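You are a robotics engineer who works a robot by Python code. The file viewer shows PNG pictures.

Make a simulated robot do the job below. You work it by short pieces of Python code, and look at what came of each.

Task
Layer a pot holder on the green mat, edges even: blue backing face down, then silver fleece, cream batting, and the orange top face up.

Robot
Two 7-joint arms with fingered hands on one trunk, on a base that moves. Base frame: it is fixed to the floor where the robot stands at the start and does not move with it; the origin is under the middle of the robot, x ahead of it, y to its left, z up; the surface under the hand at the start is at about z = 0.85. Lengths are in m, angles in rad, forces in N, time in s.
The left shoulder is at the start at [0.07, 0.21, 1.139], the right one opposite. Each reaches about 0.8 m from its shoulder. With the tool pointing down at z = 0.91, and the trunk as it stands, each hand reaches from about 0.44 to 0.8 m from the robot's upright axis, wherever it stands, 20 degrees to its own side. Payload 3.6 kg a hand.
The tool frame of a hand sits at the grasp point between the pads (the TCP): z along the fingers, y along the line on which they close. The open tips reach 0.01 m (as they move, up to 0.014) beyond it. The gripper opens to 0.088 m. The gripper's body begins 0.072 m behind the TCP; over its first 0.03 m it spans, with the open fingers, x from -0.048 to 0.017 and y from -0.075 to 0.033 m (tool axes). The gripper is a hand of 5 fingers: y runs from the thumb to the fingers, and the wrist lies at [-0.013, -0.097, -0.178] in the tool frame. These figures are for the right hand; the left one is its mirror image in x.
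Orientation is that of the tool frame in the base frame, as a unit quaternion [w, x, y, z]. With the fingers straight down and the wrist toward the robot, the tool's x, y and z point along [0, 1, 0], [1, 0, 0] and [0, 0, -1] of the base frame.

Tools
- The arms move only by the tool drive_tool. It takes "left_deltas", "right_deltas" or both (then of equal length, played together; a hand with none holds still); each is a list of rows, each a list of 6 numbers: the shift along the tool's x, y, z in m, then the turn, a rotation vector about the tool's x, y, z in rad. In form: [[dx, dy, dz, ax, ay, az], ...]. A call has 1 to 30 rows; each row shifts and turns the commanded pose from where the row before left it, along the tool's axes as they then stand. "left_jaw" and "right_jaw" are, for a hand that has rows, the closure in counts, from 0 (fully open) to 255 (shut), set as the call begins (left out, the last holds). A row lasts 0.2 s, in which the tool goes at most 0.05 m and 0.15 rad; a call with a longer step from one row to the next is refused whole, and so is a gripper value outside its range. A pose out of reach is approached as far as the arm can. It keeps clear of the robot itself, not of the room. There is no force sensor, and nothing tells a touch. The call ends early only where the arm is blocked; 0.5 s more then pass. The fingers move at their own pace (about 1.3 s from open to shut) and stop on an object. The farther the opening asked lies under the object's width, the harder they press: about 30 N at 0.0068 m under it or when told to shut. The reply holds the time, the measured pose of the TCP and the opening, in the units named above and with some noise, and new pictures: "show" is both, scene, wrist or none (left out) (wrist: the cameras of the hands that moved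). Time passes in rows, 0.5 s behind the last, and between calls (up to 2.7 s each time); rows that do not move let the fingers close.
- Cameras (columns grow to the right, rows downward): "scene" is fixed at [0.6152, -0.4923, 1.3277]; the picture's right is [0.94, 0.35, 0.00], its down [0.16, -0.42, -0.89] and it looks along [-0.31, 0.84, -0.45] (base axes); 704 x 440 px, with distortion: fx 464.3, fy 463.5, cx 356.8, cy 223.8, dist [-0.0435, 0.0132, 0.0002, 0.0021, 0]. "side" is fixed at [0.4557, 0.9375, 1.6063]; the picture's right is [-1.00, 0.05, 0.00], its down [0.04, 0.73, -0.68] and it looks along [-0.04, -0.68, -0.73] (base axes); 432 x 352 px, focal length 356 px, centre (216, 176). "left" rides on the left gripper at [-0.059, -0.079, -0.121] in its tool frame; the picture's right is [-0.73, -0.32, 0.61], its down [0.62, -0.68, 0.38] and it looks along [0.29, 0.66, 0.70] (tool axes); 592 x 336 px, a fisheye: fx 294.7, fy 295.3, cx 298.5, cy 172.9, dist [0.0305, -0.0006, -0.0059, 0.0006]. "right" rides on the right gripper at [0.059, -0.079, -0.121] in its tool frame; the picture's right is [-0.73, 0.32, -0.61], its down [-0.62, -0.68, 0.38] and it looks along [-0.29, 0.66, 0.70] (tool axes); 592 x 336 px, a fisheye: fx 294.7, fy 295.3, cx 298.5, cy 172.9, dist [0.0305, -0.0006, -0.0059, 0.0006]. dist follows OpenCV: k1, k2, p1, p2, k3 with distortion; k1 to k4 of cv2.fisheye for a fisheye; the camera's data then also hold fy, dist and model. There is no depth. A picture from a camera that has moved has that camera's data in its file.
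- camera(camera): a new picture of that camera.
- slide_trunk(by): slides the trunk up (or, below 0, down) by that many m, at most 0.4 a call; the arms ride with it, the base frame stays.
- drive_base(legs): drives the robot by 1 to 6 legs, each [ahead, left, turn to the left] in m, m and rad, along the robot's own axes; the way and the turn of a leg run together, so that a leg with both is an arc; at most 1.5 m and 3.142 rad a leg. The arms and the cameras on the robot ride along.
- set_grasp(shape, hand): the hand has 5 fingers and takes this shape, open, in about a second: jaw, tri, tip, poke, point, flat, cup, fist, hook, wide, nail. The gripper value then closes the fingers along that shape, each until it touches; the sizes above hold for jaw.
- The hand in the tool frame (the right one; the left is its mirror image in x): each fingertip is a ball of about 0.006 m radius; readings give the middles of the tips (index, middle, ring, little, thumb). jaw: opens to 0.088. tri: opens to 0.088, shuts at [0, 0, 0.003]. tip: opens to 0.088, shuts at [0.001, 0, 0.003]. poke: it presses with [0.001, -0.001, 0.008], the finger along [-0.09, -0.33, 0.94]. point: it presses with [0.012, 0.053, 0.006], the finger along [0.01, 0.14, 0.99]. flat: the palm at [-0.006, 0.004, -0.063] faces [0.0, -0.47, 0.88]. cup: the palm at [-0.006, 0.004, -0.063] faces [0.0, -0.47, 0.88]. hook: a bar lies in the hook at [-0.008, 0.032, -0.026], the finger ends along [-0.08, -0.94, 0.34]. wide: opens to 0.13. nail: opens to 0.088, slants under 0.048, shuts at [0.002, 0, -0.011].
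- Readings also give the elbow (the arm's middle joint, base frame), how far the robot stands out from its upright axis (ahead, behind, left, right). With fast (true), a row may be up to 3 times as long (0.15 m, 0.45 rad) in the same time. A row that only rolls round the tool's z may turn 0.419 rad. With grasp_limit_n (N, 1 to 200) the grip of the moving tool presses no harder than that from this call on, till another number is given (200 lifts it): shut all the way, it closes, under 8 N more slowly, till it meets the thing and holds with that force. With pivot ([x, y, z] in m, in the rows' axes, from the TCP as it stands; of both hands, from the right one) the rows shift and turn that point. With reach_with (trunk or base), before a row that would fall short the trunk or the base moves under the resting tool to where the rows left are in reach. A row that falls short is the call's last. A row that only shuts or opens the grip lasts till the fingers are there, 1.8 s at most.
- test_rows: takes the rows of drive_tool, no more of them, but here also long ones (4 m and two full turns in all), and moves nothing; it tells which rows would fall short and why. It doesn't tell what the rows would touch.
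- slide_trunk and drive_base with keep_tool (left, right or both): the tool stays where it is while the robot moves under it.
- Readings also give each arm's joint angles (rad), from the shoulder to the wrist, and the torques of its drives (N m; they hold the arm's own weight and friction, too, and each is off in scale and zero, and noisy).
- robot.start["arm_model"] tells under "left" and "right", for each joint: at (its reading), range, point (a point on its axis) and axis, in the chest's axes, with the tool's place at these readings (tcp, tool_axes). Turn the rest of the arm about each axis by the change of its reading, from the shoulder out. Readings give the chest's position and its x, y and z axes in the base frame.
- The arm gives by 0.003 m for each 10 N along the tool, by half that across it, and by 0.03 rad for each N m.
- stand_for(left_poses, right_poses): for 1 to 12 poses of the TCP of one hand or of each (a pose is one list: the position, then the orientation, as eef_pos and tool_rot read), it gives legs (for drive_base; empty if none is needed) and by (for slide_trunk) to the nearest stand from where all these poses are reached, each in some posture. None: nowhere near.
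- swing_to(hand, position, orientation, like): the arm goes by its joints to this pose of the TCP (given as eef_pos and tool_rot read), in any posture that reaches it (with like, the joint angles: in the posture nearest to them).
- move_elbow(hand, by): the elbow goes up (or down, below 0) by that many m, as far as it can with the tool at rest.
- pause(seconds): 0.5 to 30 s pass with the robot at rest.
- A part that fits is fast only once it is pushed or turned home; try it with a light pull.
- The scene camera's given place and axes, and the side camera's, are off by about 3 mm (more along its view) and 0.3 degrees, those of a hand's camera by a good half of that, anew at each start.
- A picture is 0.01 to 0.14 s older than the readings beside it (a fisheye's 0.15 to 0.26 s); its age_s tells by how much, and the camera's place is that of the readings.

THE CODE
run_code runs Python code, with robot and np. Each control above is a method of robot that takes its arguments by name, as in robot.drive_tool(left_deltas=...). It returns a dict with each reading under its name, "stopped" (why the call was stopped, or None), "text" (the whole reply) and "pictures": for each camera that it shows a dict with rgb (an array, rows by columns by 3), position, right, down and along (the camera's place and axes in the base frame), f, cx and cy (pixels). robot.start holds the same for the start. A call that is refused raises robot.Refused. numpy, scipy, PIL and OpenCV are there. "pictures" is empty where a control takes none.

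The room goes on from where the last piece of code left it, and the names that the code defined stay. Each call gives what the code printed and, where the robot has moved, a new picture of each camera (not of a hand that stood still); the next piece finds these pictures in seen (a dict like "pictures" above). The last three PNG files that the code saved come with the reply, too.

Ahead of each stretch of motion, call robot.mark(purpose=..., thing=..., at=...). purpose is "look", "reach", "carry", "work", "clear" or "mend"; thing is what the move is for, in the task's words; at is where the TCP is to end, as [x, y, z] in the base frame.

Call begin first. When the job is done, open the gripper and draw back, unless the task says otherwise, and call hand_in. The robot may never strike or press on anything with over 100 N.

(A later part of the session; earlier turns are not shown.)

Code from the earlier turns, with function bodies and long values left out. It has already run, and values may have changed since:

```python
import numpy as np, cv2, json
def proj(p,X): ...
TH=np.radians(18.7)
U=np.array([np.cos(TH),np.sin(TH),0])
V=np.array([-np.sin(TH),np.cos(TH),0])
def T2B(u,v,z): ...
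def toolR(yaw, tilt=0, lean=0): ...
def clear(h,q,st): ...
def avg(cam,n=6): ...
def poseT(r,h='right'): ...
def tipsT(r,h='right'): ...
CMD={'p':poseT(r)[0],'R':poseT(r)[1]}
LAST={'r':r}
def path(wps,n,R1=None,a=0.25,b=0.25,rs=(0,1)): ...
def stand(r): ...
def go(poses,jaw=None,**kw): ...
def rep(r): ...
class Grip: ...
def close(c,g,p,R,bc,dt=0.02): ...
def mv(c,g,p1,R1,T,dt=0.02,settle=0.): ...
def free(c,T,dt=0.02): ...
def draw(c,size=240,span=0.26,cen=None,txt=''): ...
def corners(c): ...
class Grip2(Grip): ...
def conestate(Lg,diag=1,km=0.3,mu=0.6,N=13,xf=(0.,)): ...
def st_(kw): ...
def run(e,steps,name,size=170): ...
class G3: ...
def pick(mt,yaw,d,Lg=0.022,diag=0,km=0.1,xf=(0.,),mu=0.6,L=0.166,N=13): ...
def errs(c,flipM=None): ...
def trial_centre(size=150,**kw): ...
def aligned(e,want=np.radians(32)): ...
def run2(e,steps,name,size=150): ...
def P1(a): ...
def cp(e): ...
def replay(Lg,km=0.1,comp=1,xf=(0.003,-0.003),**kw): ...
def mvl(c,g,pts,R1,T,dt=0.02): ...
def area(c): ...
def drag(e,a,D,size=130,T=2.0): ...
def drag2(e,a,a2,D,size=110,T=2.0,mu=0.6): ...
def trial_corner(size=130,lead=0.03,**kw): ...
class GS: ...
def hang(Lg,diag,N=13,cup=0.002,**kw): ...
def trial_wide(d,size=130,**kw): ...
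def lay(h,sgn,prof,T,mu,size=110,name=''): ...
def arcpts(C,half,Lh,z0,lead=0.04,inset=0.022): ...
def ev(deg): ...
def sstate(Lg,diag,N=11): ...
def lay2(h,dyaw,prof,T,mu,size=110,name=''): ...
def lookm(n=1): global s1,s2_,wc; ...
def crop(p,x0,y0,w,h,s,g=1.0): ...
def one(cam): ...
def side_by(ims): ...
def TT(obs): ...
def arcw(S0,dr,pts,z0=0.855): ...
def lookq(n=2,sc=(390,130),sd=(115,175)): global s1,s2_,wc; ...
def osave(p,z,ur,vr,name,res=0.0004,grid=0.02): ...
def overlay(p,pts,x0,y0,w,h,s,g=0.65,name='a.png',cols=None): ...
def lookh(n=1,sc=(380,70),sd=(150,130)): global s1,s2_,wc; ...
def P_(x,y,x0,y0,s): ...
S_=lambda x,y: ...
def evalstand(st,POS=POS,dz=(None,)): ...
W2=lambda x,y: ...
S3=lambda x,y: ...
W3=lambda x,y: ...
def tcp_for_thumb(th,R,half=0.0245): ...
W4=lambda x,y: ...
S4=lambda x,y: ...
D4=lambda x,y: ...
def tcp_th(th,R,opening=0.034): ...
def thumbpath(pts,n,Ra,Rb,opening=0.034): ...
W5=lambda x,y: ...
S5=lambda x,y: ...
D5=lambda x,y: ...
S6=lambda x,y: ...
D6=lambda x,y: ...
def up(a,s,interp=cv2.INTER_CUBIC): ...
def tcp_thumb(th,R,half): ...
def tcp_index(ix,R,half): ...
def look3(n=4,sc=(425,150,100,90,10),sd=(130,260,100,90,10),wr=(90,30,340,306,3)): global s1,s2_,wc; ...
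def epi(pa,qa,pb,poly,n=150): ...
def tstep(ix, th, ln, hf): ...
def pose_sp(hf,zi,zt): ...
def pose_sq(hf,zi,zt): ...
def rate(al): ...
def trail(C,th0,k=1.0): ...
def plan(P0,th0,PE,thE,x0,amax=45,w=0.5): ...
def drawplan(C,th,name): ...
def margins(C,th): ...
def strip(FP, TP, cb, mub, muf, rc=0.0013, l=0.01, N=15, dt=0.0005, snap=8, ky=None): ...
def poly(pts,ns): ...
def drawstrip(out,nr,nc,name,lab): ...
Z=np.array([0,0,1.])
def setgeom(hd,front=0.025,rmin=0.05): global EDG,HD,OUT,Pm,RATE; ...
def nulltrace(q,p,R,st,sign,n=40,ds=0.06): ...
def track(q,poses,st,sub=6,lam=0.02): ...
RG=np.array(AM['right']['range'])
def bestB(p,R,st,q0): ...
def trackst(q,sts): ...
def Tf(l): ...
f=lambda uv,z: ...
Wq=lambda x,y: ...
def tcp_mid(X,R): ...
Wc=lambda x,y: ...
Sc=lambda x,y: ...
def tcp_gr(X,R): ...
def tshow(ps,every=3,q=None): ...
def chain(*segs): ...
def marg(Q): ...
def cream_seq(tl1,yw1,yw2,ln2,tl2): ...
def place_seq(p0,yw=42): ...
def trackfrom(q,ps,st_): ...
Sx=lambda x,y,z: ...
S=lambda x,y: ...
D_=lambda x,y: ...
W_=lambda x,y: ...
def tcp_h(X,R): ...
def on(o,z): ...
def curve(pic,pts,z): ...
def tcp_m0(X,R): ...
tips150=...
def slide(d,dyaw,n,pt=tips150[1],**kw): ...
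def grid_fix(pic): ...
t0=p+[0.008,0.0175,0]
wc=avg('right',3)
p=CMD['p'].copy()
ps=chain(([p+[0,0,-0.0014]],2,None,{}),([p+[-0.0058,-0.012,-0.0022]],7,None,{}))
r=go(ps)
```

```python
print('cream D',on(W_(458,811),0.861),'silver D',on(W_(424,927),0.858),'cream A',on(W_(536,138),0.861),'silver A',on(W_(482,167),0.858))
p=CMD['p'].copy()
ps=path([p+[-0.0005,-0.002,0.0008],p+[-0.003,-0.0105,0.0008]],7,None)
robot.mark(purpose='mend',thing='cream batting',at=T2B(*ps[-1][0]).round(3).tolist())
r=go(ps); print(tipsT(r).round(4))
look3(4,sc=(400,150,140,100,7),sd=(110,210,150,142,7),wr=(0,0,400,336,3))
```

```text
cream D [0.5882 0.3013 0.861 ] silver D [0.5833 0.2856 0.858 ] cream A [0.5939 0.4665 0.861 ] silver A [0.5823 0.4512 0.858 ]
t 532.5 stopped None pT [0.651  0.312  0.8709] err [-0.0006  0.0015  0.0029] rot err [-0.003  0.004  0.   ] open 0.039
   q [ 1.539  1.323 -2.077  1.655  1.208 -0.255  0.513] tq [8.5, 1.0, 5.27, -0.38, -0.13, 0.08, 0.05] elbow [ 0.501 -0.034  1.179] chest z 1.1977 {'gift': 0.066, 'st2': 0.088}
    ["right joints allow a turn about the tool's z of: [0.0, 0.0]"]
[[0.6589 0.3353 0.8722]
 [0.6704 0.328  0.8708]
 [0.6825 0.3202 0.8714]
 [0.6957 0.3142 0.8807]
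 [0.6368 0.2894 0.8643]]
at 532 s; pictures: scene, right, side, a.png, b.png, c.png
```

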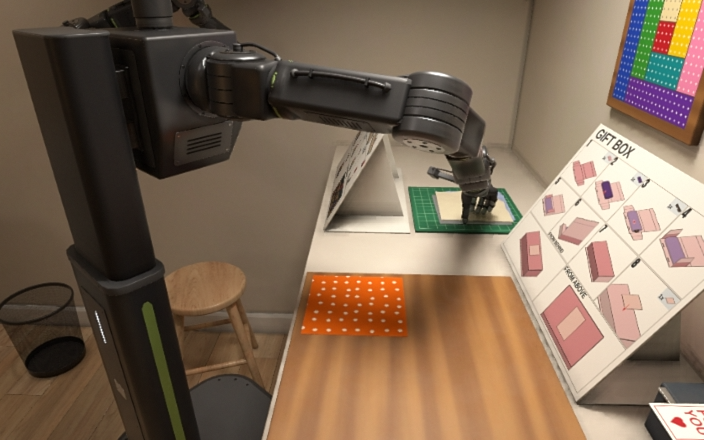

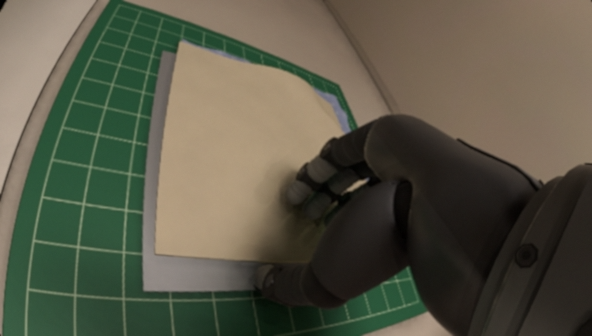

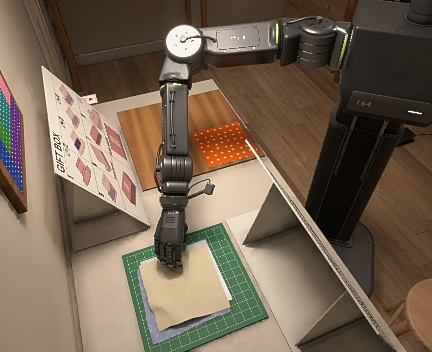

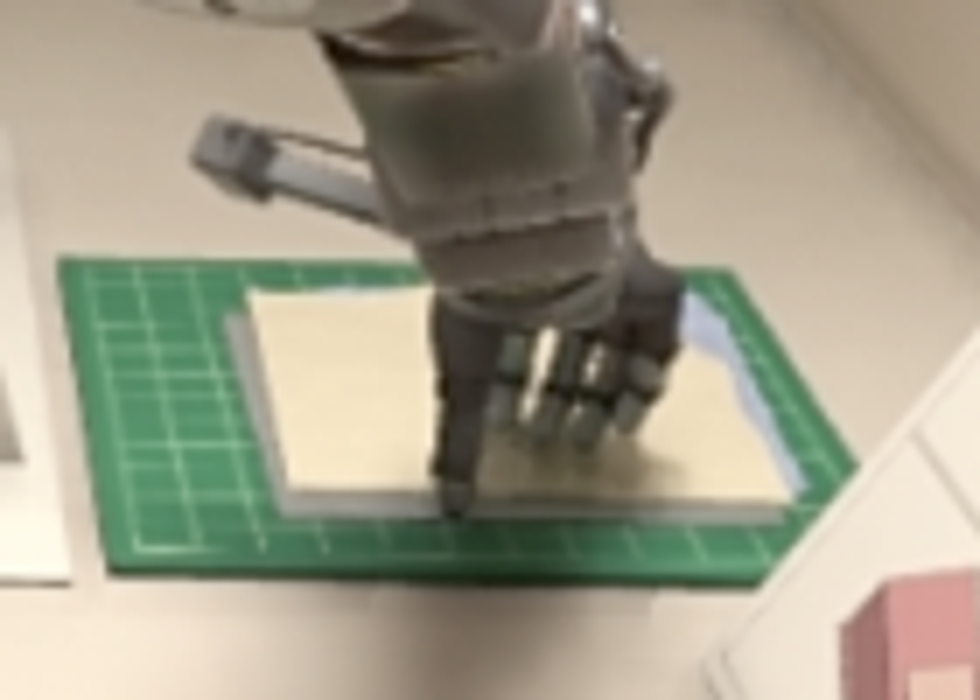

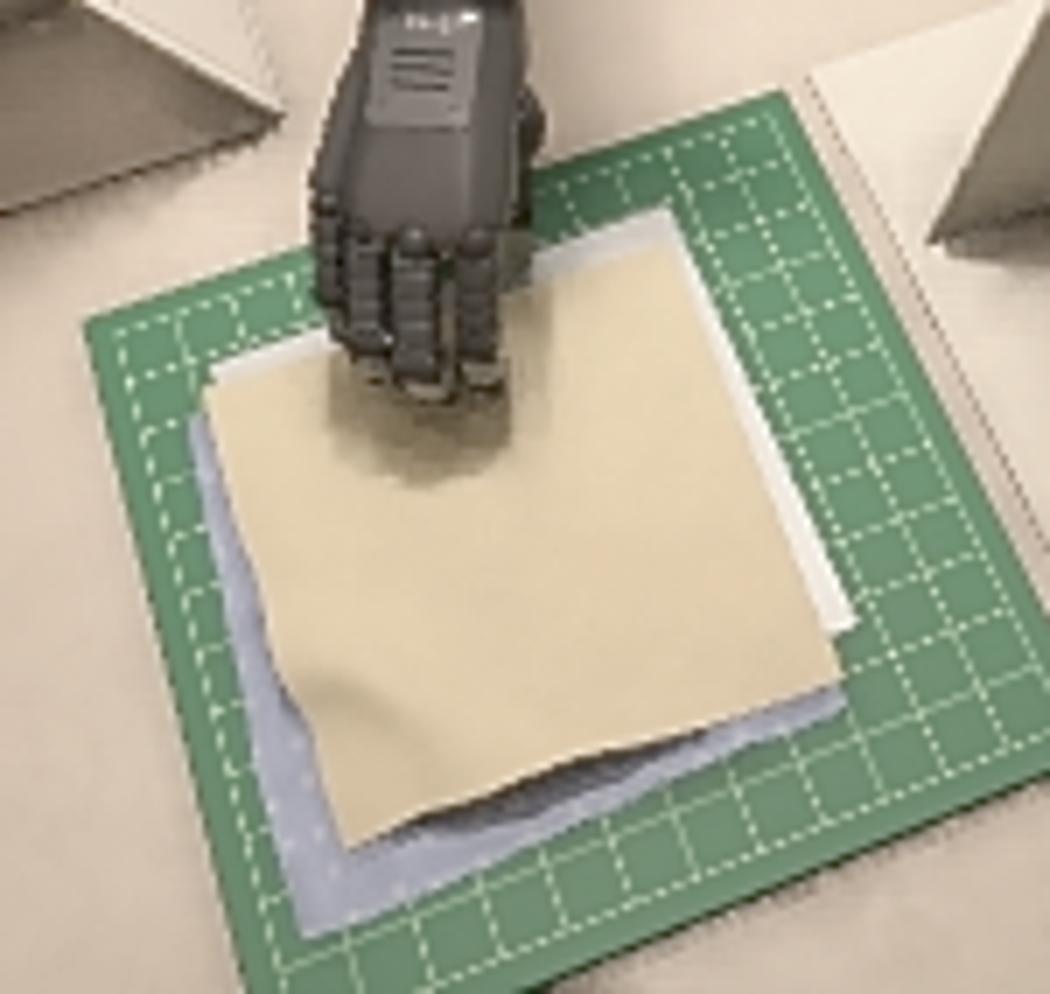

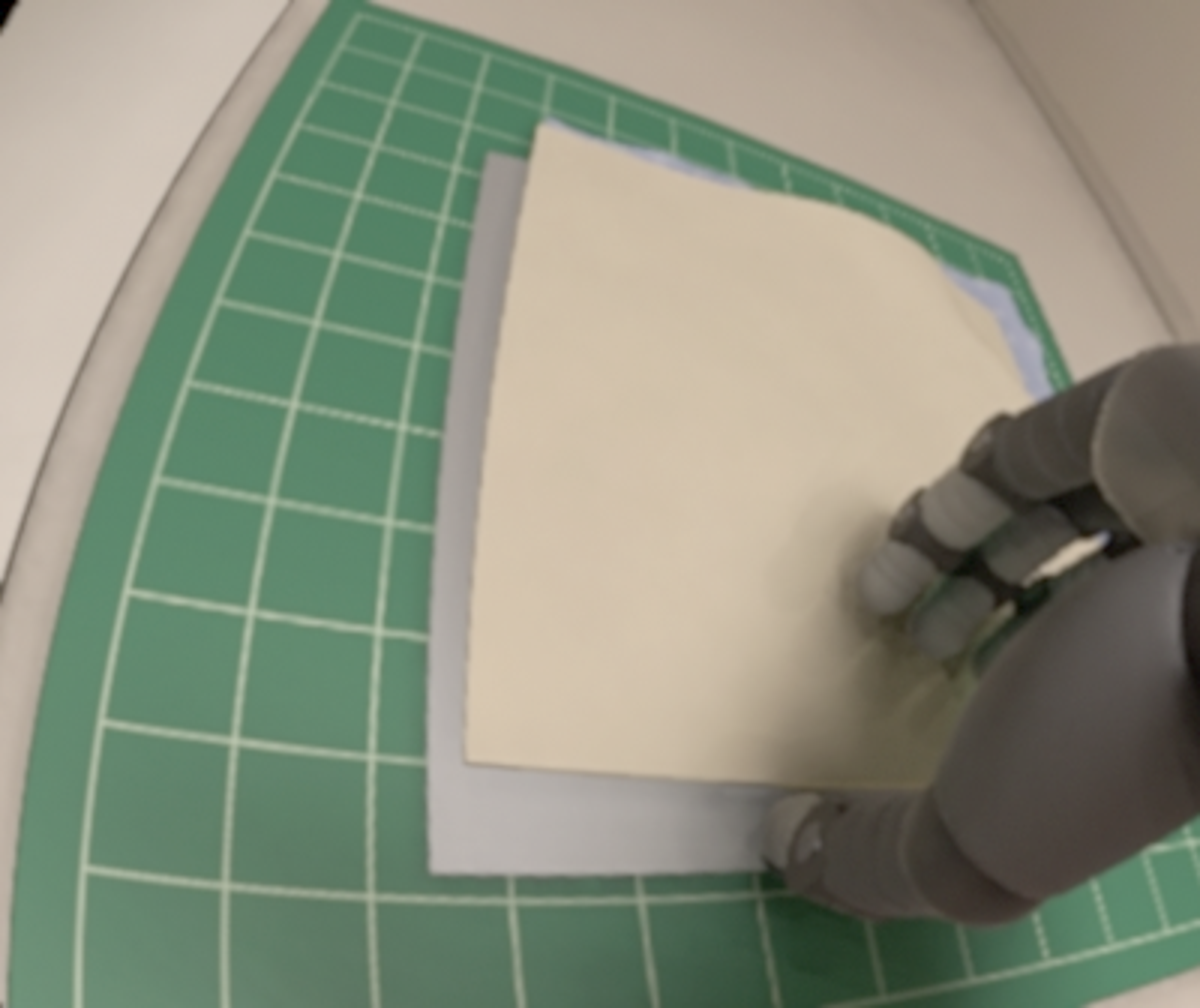

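```python
print('wrist cream D',on(W_(466,761),0.861),'silver D',on(W_(430,873),0.858),'cream A',on(W_(543,122),0.861),'silver A',on(W_(487,152),0.858))
print('side cream D',on(D_(669,240),0.861),'A',on(D_(842,682),0.861),'C',on(D_(203,388),0.860),'silver D',on(D_(668,205),0.858),'A',on(D_(857,622),0.858),'C',on(D_(207,368),0.858))
r=LAST['r']; q0=r['right_joint angles']; st=stand(r); p=CMD['p'].copy()
offM=np.array([-0.0008,0.0015,0.001])
for yaw in (65,75,85):
  for tilt,lean in ((-0.14,0.11),(-0.14,0.16)):
        R1=toolR(np.radians(yaw),tilt,lean)
        p1=np.array((0.596,0.304,0.868))-R1@tips150[1]-offM
        ps=chain(([p+[0,0,0.012],(p+p1)/2+[0.0,0,0.022],p1+[0.002,0,0.012],p1],14,R1,dict(rs=(0.12,0.85))),([p1+[-0.008,-0.025,-0.003]],6,R1,{}))
        Q=track(q0,ps,st); c=[clear('right',q,st) for q in Q[2::2]]+[clear('right',Q[-1],st)]
        print(yaw,tilt,lean,Q[-1].round(2),'g%.3f s%.3f'%(min(x['gift'] for x in c),min(x['st2'] for x in c)),'marg',np.minimum(Q-RG[:,0],RG[:,1]-Q).min().round(2),(p1+offM+tips150@R1.T).round(4).tolist()[:3])
```

```text
wrist cream D [0.586  0.2967 0.861 ] silver D [0.5809 0.281  0.858 ] cream A [0.5913 0.4632 0.861 ] silver A [0.5789 0.4462 0.858 ]
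side cream D [0.5839 0.3002 0.861 ] A [0.5899 0.4654 0.861 ] C [0.747  0.2954 0.86  ] silver D [0.5786 0.285  0.858 ] A [0.5775 0.4486 0.858 ] C [0.7441 0.2874 0.858 ]
65 -0.14 0.11 [ 1.65  1.45 -2.11  1.9   1.38 -0.62  0.3 ] g0.071 s0.050 marg 0.46 [[0.5839, 0.3103, 0.8682], [0.596, 0.304, 0.868], [0.6085, 0.2993, 0.8686]]
65 -0.14 0.16 [ 1.64  1.45 -2.1   1.87  1.49 -0.6   0.22] g0.071 s0.054 marg 0.46 [[0.5839, 0.3103, 0.8689], [0.596, 0.304, 0.868], [0.6085, 0.2992, 0.8679]]
75 -0.14 0.11 [ 1.65  1.44 -2.1   1.84  1.61 -0.62 -0.07] g0.071 s0.061 marg 0.47 [[0.583, 0.3081, 0.8682], [0.596, 0.304, 0.868], [0.6092, 0.3015, 0.8686]]
75 -0.14 0.16 [ 1.63  1.43 -2.09  1.8   1.72 -0.63 -0.14] g0.071 s0.066 marg 0.48 [[0.583, 0.3081, 0.8689], [0.596, 0.304, 0.868], [0.6092, 0.3014, 0.8679]]
85 -0.14 0.11 [ 1.62  1.42 -2.07  1.76  1.82 -0.67 -0.4 ] g0.071 s0.074 marg 0.48 [[0.5824, 0.3057, 0.8682], [0.596, 0.304, 0.868], [0.6094, 0.3038, 0.8686]]
85 -0.14 0.16 [ 1.6   1.41 -2.05  1.72  1.91 -0.7  -0.46] g0.071 s0.079 marg 0.48 [[0.5825, 0.3058, 0.8689], [0.596, 0.304, 0.868], [0.6094, 0.3037, 0.8679]]
at 532 s; pictures: none, as the robot has not moved
```

```python
R1=toolR(np.radians(78),-0.14,0.11)
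p1=np.array((0.5945,0.3035,0.8672))-R1@tips150[1]-offM
ps=path([p+[0,0,0.012],(p+p1)/2+[0.0,0,0.022],p1+[0.002,0,0.012],p1],14,R1,rs=(0.12,0.85),a=0.25,b=0.3)
for i,(a,b) in enumerate(ps): print(i,(a+tips150@b.T)[[1,4]].round(3).tolist())
robot.mark(purpose='mend',thing='cream batting',at=T2B(*p1).round(3).tolist())
r=go(ps); print(tipsT(r).round(4))
wc=avg('right',4); crop(wc,150,120,250,216,5,0.5).save('c.png')
```

```text
0 [[0.672, 0.327, 0.869], [0.638, 0.29, 0.863]]
1 [[0.672, 0.327, 0.874], [0.638, 0.29, 0.867]]
2 [[0.672, 0.326, 0.881], [0.638, 0.29, 0.875]]
3 [[0.664, 0.324, 0.886], [0.632, 0.286, 0.881]]
4 [[0.654, 0.321, 0.888], [0.624, 0.282, 0.885]]
5 [[0.644, 0.318, 0.889], [0.616, 0.277, 0.888]]
6 [[0.634, 0.315, 0.889], [0.607, 0.273, 0.89]]
7 [[0.624, 0.311, 0.887], [0.599, 0.268, 0.89]]
8 [[0.614, 0.308, 0.885], [0.591, 0.263, 0.89]]
9 [[0.603, 0.304, 0.882], [0.583, 0.259, 0.889]]
10 [[0.597, 0.302, 0.877], [0.577, 0.257, 0.884]]
11 [[0.596, 0.302, 0.871], [0.576, 0.257, 0.878]]
12 [[0.595, 0.302, 0.867], [0.576, 0.257, 0.875]]
13 [[0.595, 0.302, 0.866], [0.576, 0.257, 0.874]]
t 535.8 stopped None pT [0.5816 0.2814 0.8744] err [-0.      0.0006  0.0011] rot err [-0.008  0.002 -0.004] open 0.0363
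   q [ 1.607  1.351 -2.058  1.752  1.698 -0.623 -0.159] tq [9.77, -0.83, 7.07, -0.47, 0.15, 0.33, 0.04] elbow [ 0.501 -0.042  1.188] chest z 1.1985 {'gift': 0.103, 'st2': 0.07}
    ["right joints allow a turn about the tool's z of: [2.094, -1.222]"]
[[0.5809 0.3055 0.8692]
 [0.5941 0.3022 0.8677]
 [0.6081 0.2992 0.8682]
 [0.6232 0.3006 0.8765]
 [0.5758 0.2567 0.8738]]
at 536 s; pictures: scene, right, side, c.png
```

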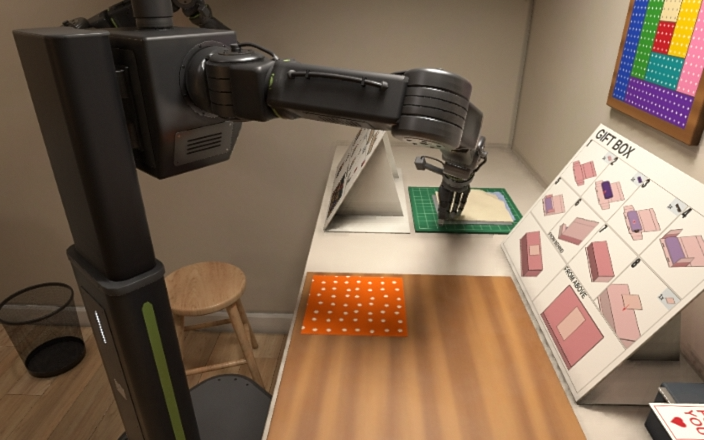

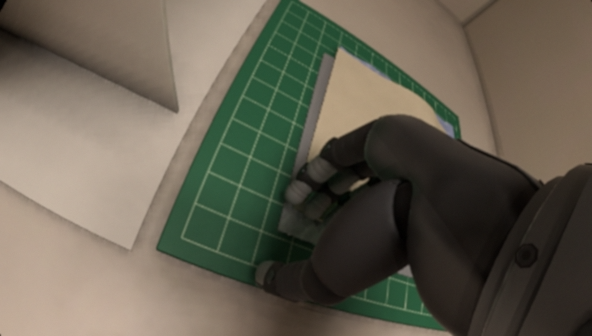

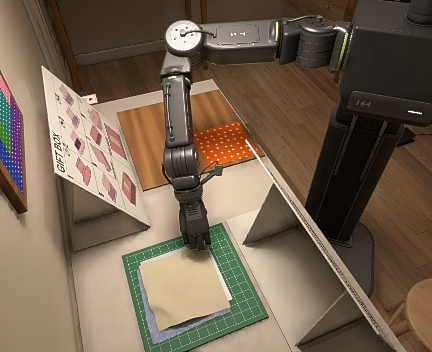

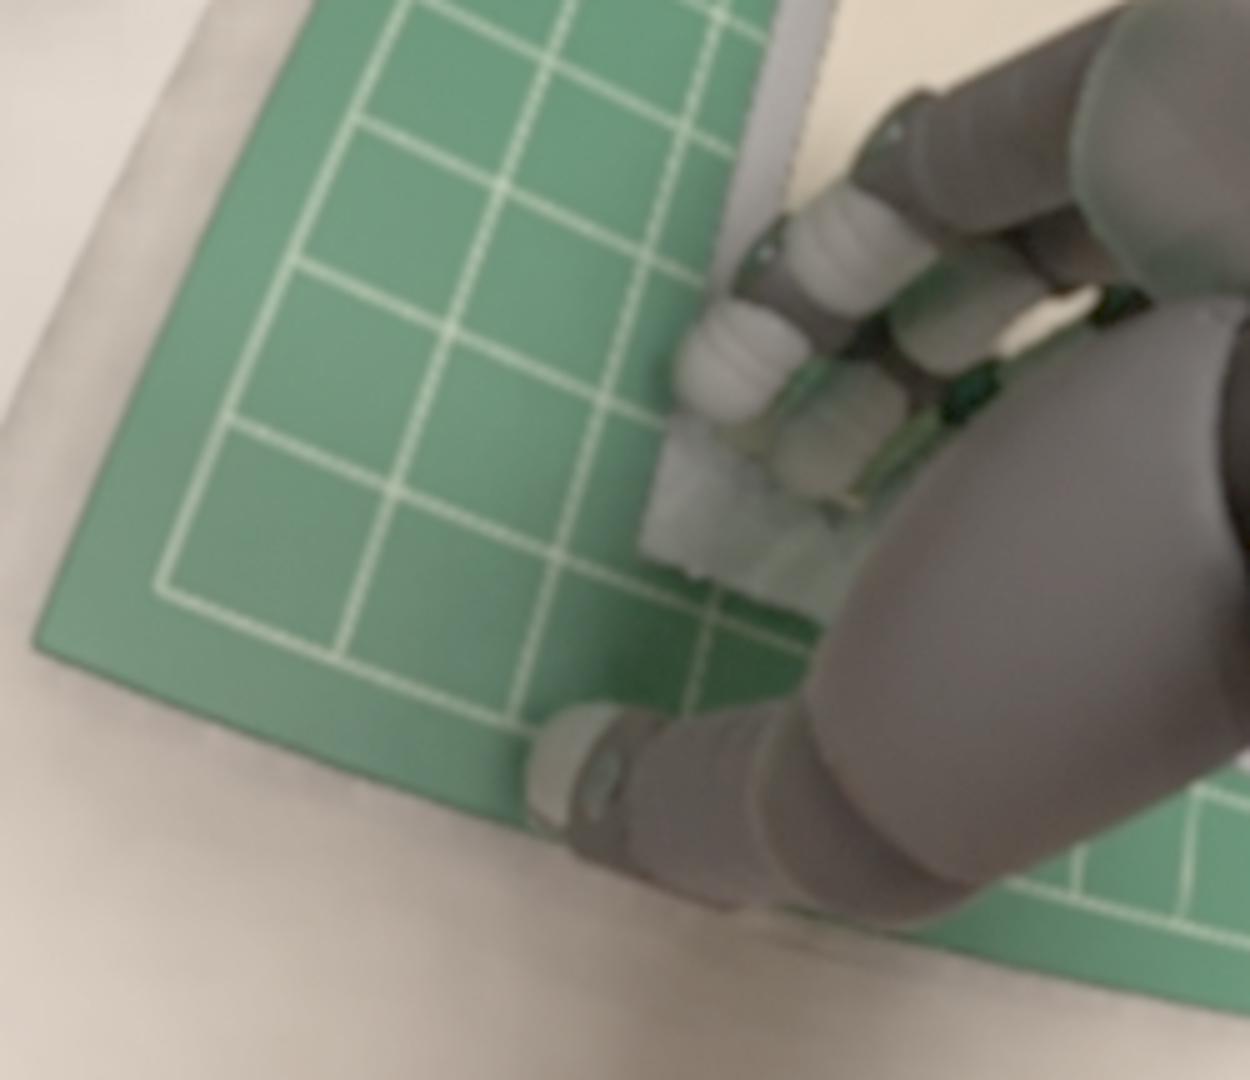

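```python
print('cream corner',on((wc,P_(705,432,150,120,5)),0.861),'edge',on((wc,P_(850,512,150,120,5)),0.861))
p=CMD['p'].copy()
ps=chain(([p+[0,0.0015,-0.0006],p+[0,0.0015,-0.0030]],3,None,{}),([p+[-0.003,-0.009,-0.0036]],7,None,{}))
robot.mark(purpose='mend',thing='cream batting',at=T2B(*ps[-1][0]).round(3).tolist())
r=go(ps); print(tipsT(r).round(4))
look3(4,sc=(400,150,140,100,7),sd=(110,210,150,142,7),wr=(100,0,400,336,3))
```

```text
cream corner [0.5859 0.2987 0.861 ] edge [0.6069 0.2966 0.861 ]
t 538.3 stopped None pT [0.5778 0.2744 0.8729] err [-0.0009  0.0026  0.0032] rot err [-0.008 -0.    -0.004] open 0.0358
   q [ 1.6    1.381 -2.056  1.78   1.682 -0.62  -0.159] tq [7.86, -0.07, 5.03, -0.07, 0.08, -0.01, 0.08] elbow [ 0.496 -0.051  1.188] chest z 1.1985 {'gift': 0.101, 'st2': 0.069}
    ["right joints allow a turn about the tool's z of: [2.094, -1.396]"]
[[0.5771 0.2985 0.8677]
 [0.5916 0.2966 0.8649]
 [0.6043 0.2923 0.8668]
 [0.6194 0.2936 0.8751]
 [0.572  0.2498 0.8723]]
at 538 s; pictures: scene, right, side, a.png, b.png, c.png
```

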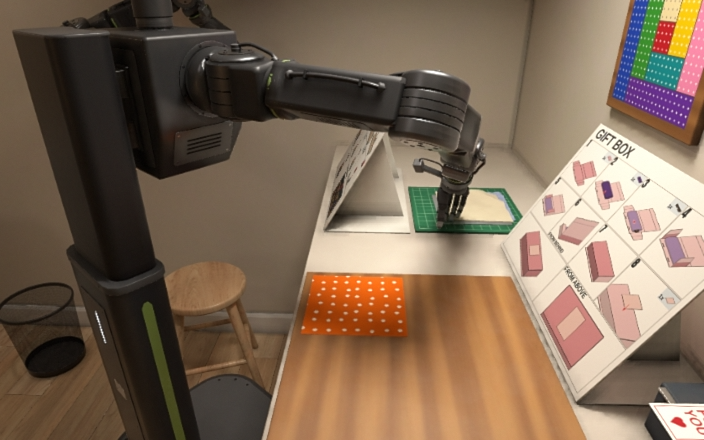

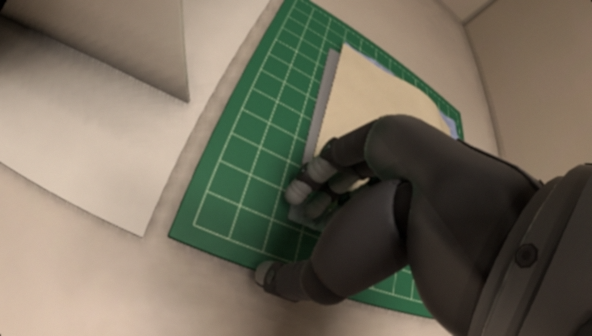

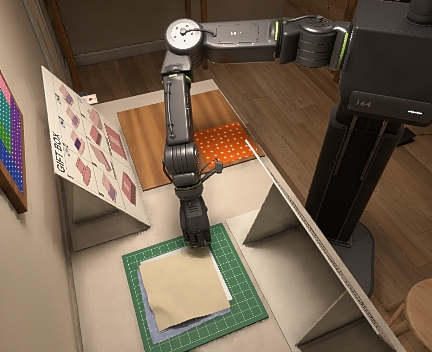

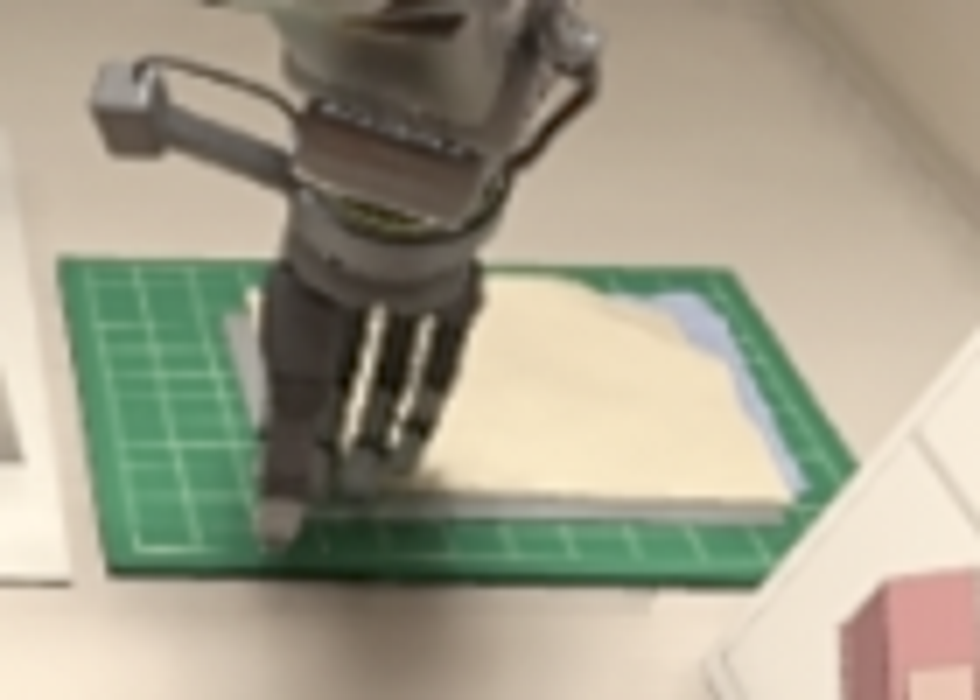

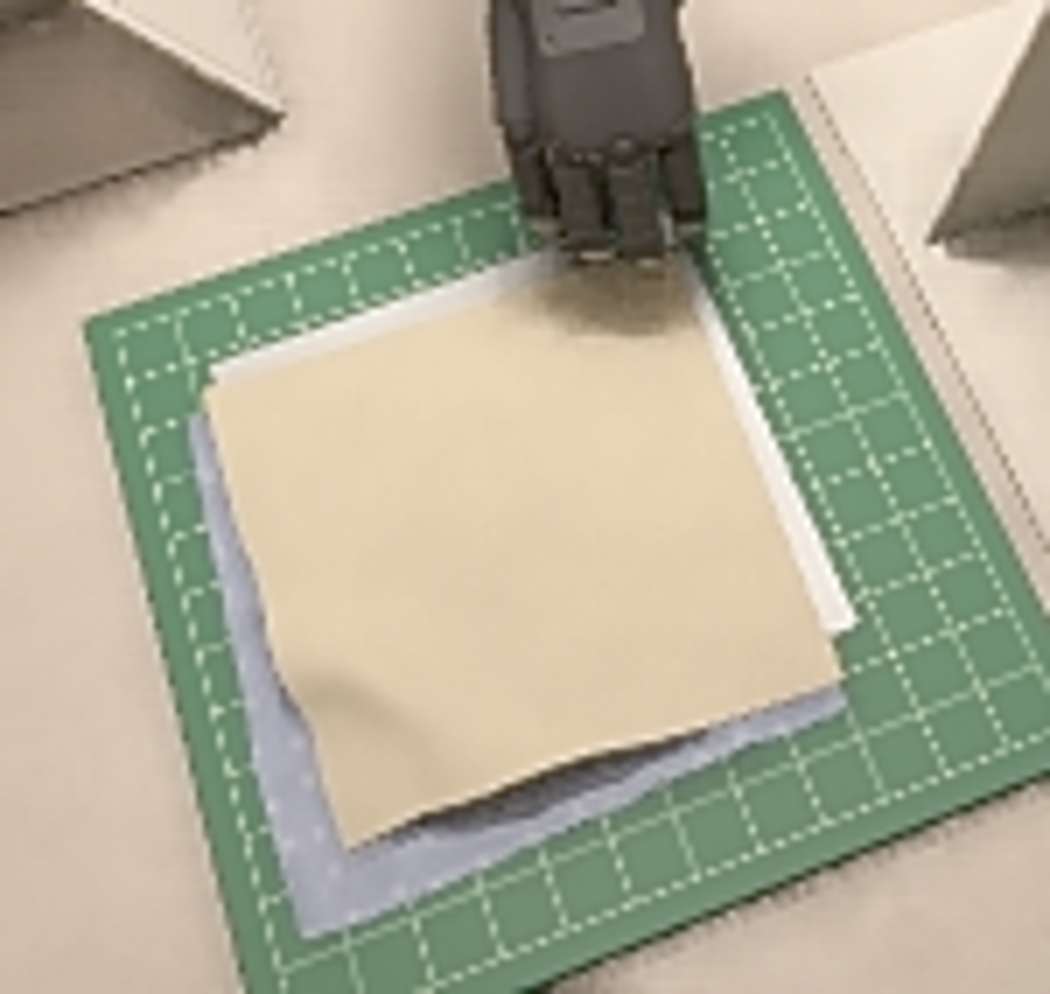

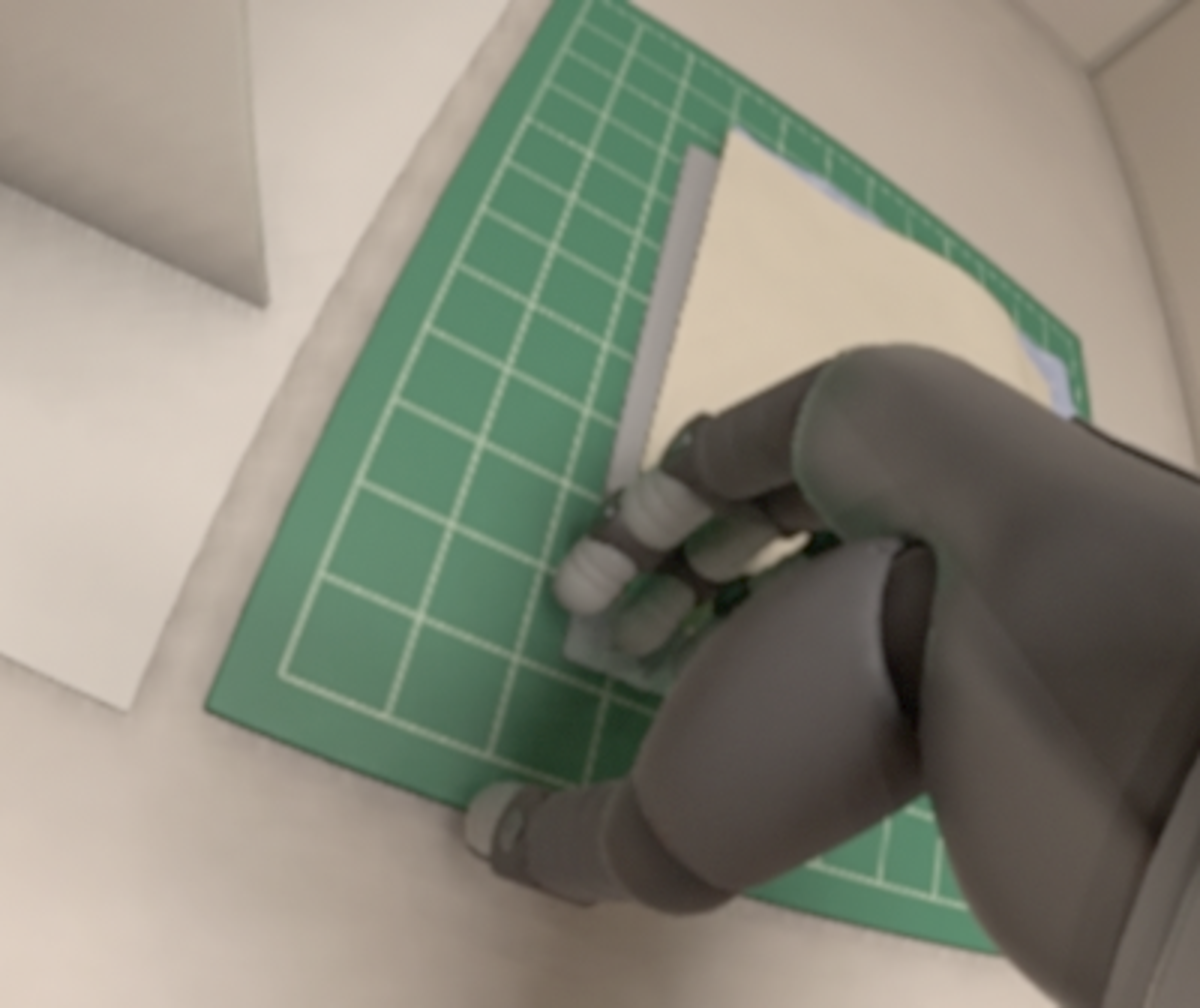

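```python
wc=avg('right',8)
tp=tipsT(LAST['r'])
im=crop(wc,275,170,80,70,14,0.45); 
from PIL import ImageDraw
d=ImageDraw.Draw(im)
for t in tp[:3]:
    uv=np.array(proj(wc,T2B(*t))).reshape(-1)[:2]; x,y=(uv[0]+0.5-275)*14,(uv[1]+0.5-170)*14; d.ellipse([x-4,y-4,x+4,y+4],outline='red')
    uv=np.array(proj(wc,T2B(t[0],t[1],t[2]-0.006))).reshape(-1)[:2]; x,y=(uv[0]+0.5-275)*14,(uv[1]+0.5-170)*14; d.ellipse([x-4,y-4,x+4,y+4],outline='cyan')
im.save('a.png')
```

```text
at 538 s; pictures: a.png
```

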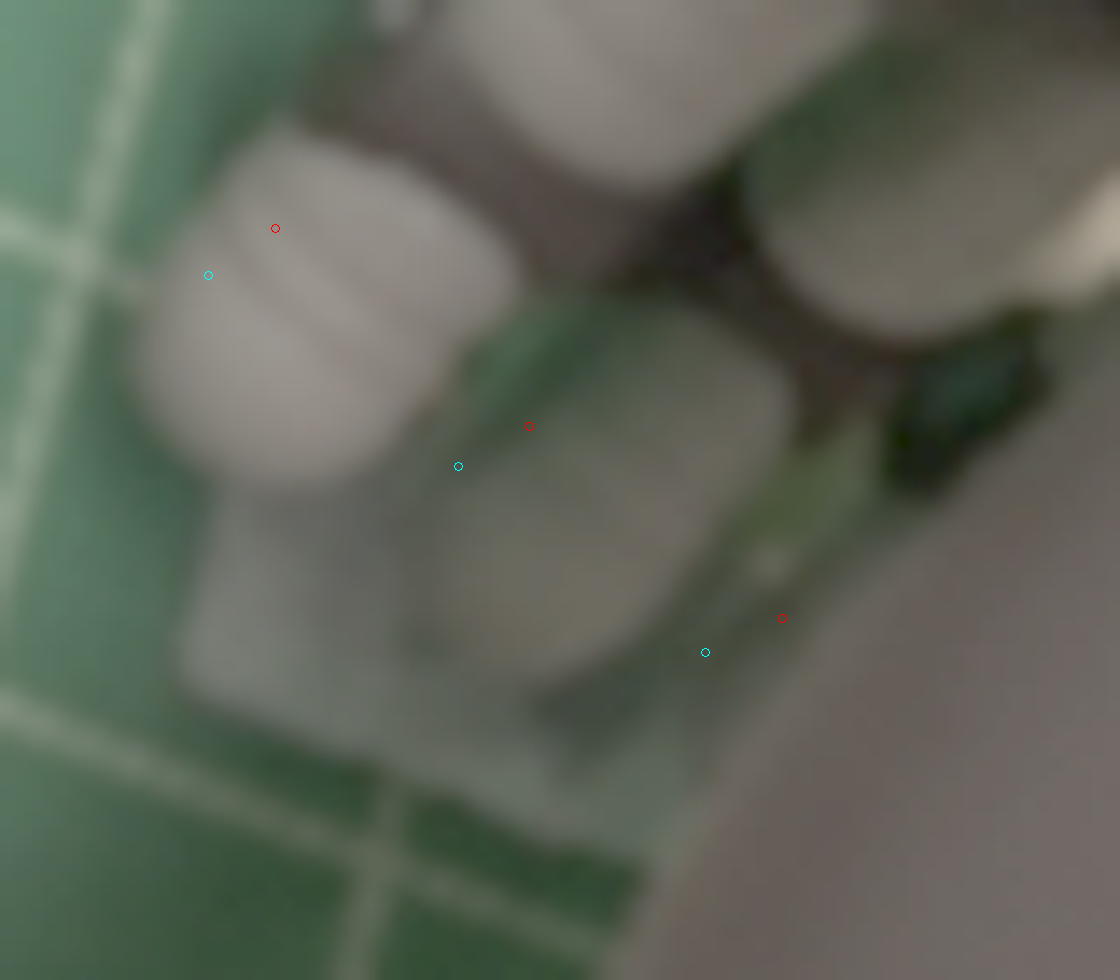

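```python
im=crop(wc,245,245,80,70,14,0.45); d=ImageDraw.Draw(im)
t=tp[4]
uv=np.array(proj(wc,T2B(*t))).reshape(-1)[:2]; x,y=(uv[0]+0.5-245)*14,(uv[1]+0.5-245)*14; d.ellipse([x-4,y-4,x+4,y+4],outline='red')
im.save('a.png')
pT,RT=poseT(LAST['r'],'right')
for nm,xy,t in (('index',(275,350),tp[0]),('middle',(530,570),tp[1])):
    o=(wc,P_(*xy,275,170,14))
    for dz in (0,-0.002,-0.004): X=on(o,t[2]+dz); print(nm,dz,X,(RT.T@(X-t)).round(4))
```

```text
index 0 [0.5784 0.2935 0.8677] [-0.0024 -0.0046  0.0003]
index -0.002 [0.5792 0.2945 0.8657] [-0.0032 -0.0032  0.0021]
index -0.004 [0.58   0.2956 0.8637] [-0.0039 -0.0017  0.0038]
middle 0 [0.593  0.2905 0.8649] [-0.0027 -0.0057  0.0004]
middle -0.002 [0.594  0.2915 0.8629] [-0.0037 -0.0042  0.0022]
middle -0.004 [0.595  0.2925 0.8609] [-0.0047 -0.0028  0.0039]
at 538 s; pictures: a.png
```

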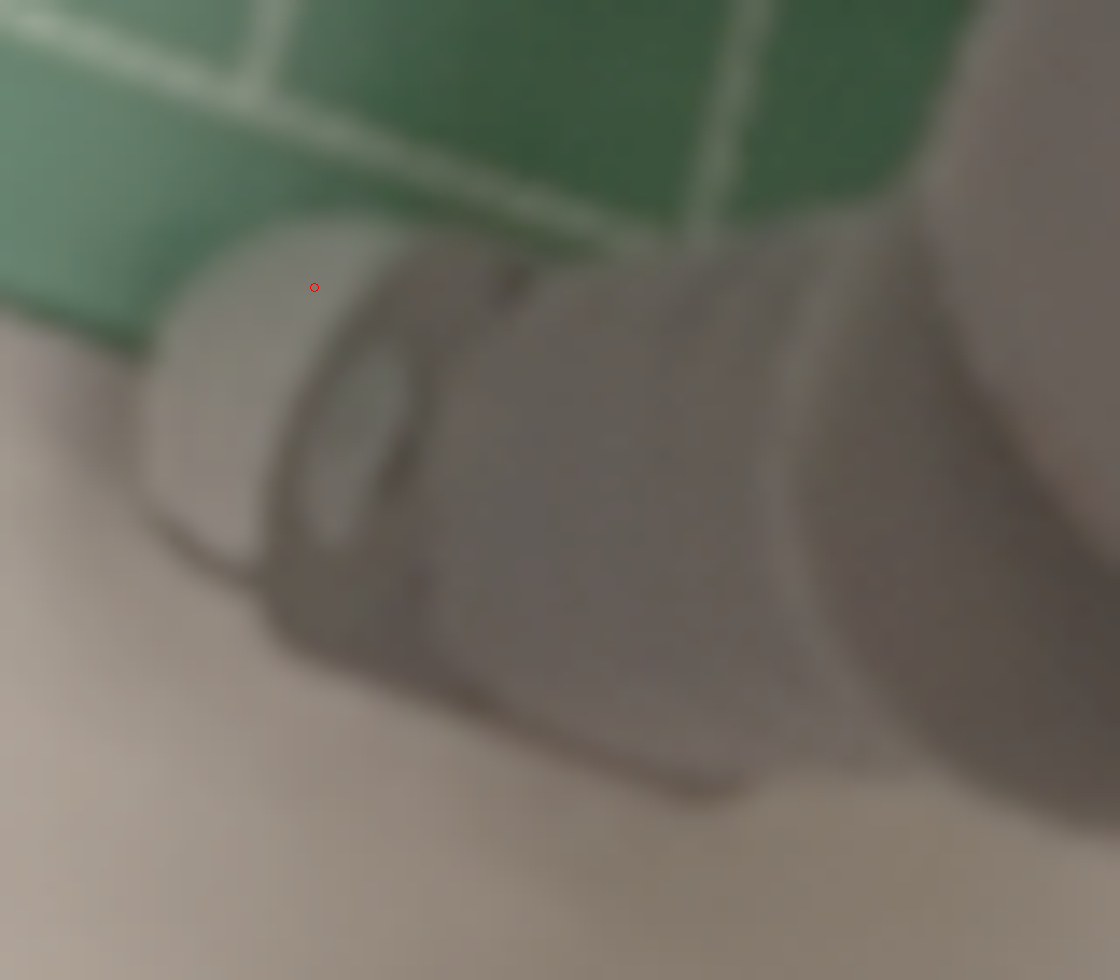

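```python
p=CMD['p'].copy()
mid=np.array([-0.0088,0.0236,0.0032])
R1=toolR(np.radians(78),-0.14,0.04)
offM=np.array([-0.0005,0.0012,0.001])
p1=np.array((0.5895,0.317,0.8646))-R1@mid-offM
ps=path([p+[0,0.001,0.008],p1+[0,-0.002,0.009],p1],8,R1,rs=(0.2,0.8))
robot.mark(purpose='mend',thing='cream batting',at=T2B(*p1).round(3).tolist())
r=go(ps); print(tipsT(r).round(4))
```

```text
t 540.2 stopped None pT [-0.2411  0.4302 -0.9704] err [-0.8179  0.1349 -1.8408] rot err [-0.174  2.985 -0.276] open 0.0358
   q [ 1.663  1.311 -2.117  1.801  1.52  -0.609  0.016] tq [9.19, -1.27, 6.11, -0.35, -0.01, 0.15, 0.1] elbow [ 0.504 -0.03   1.191] chest z 1.1963 {'gift': 0.117, 'st2': 0.057}
    ["right joints allow a turn about the tool's z of: [2.094, -1.396]"]
[[-0.2288  0.4511 -0.966 ]
 [-0.2422  0.4554 -0.9675]
 [-0.255   0.4596 -0.971 ]
 [-0.2654  0.4671 -0.9826]
 [-0.2492  0.4063 -0.9676]]
at 540 s; pictures: scene, right, side
```

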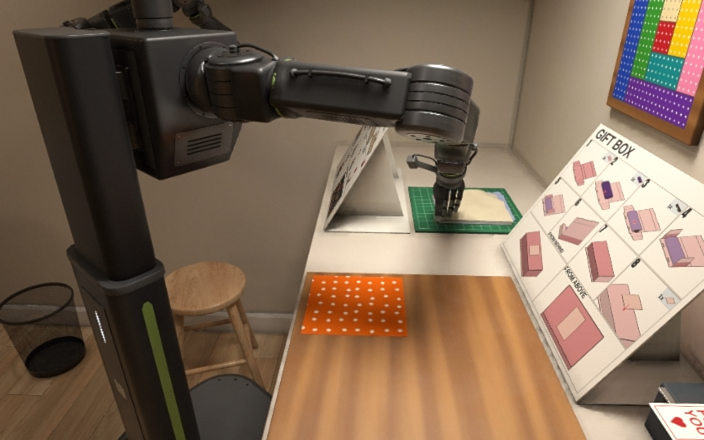

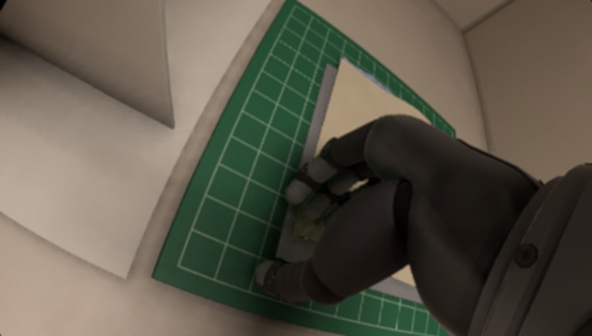

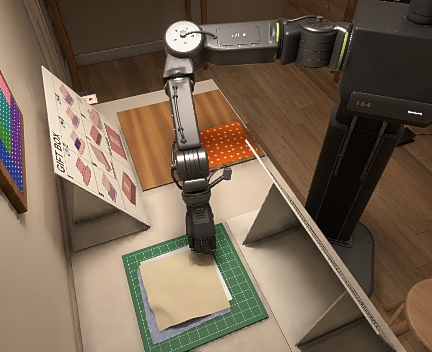

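```python
RT=np.stack([U,V,Z],1); print(RT.round(4),np.degrees(TH))
rep(LAST['r']); print(tipsT(LAST['r']).round(4))
```

```text
[[ 0.9472 -0.3206  0.    ]
 [ 0.3206  0.9472  0.    ]
 [ 0.      0.      1.    ]] 18.7
t 540.2 stopped None pT [0.5778 0.2975 0.8732] err [0.001  0.0022 0.0028] rot err [-0.002  0.002 -0.002] open 0.0358
   q [ 1.663  1.311 -2.117  1.801  1.52  -0.609  0.016] tq [9.19, -1.27, 6.11, -0.35, -0.01, 0.15, 0.1] elbow [ 0.504 -0.03   1.191] chest z 1.1963 {'gift': 0.117, 'st2': 0.057}
    ["right joints allow a turn about the tool's z of: [2.094, -1.396]"]
[[0.5772 0.3214 0.8675]
 [0.5909 0.3183 0.8669]
 [0.6045 0.3154 0.8684]
 [0.619  0.3171 0.8777]
 [0.5722 0.2728 0.8727]]
at 540 s; pictures: none, as the robot has not moved
```

```python
p=CMD['p'].copy()
ps=path([p+[-0.0045,-0.011,-0.0006]],7,None)
robot.mark(purpose='mend',thing='cream batting',at=T2B(*ps[-1][0]).round(3).tolist())
r=go(ps); print(tipsT(r).round(4))
look3(4,sc=(400,150,140,100,7),sd=(110,210,150,142,7),wr=(100,0,400,336,3))
```

```text
t 542.0 stopped None pT [0.5717 0.2865 0.8718] err [-0.0005  0.0023  0.002 ] rot err [-0.006  0.004 -0.001] open 0.0365
   q [ 1.66   1.349 -2.119  1.834  1.497 -0.609  0.019] tq [8.97, -1.04, 5.61, -0.31, 0.11, -0.03, 0.06] elbow [ 0.497 -0.041  1.195] chest z 1.1963 {'gift': 0.113, 'st2': 0.056}
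    ["right joints allow a turn about the tool's z of: [2.094, -1.396]"]
[[0.5712 0.3105 0.8662]
 [0.5851 0.3074 0.8658]
 [0.5985 0.3044 0.8671]
 [0.613  0.306  0.8764]
 [0.5661 0.2618 0.8712]]
at 542 s; pictures: scene, right, side, a.png, b.png, c.png
```

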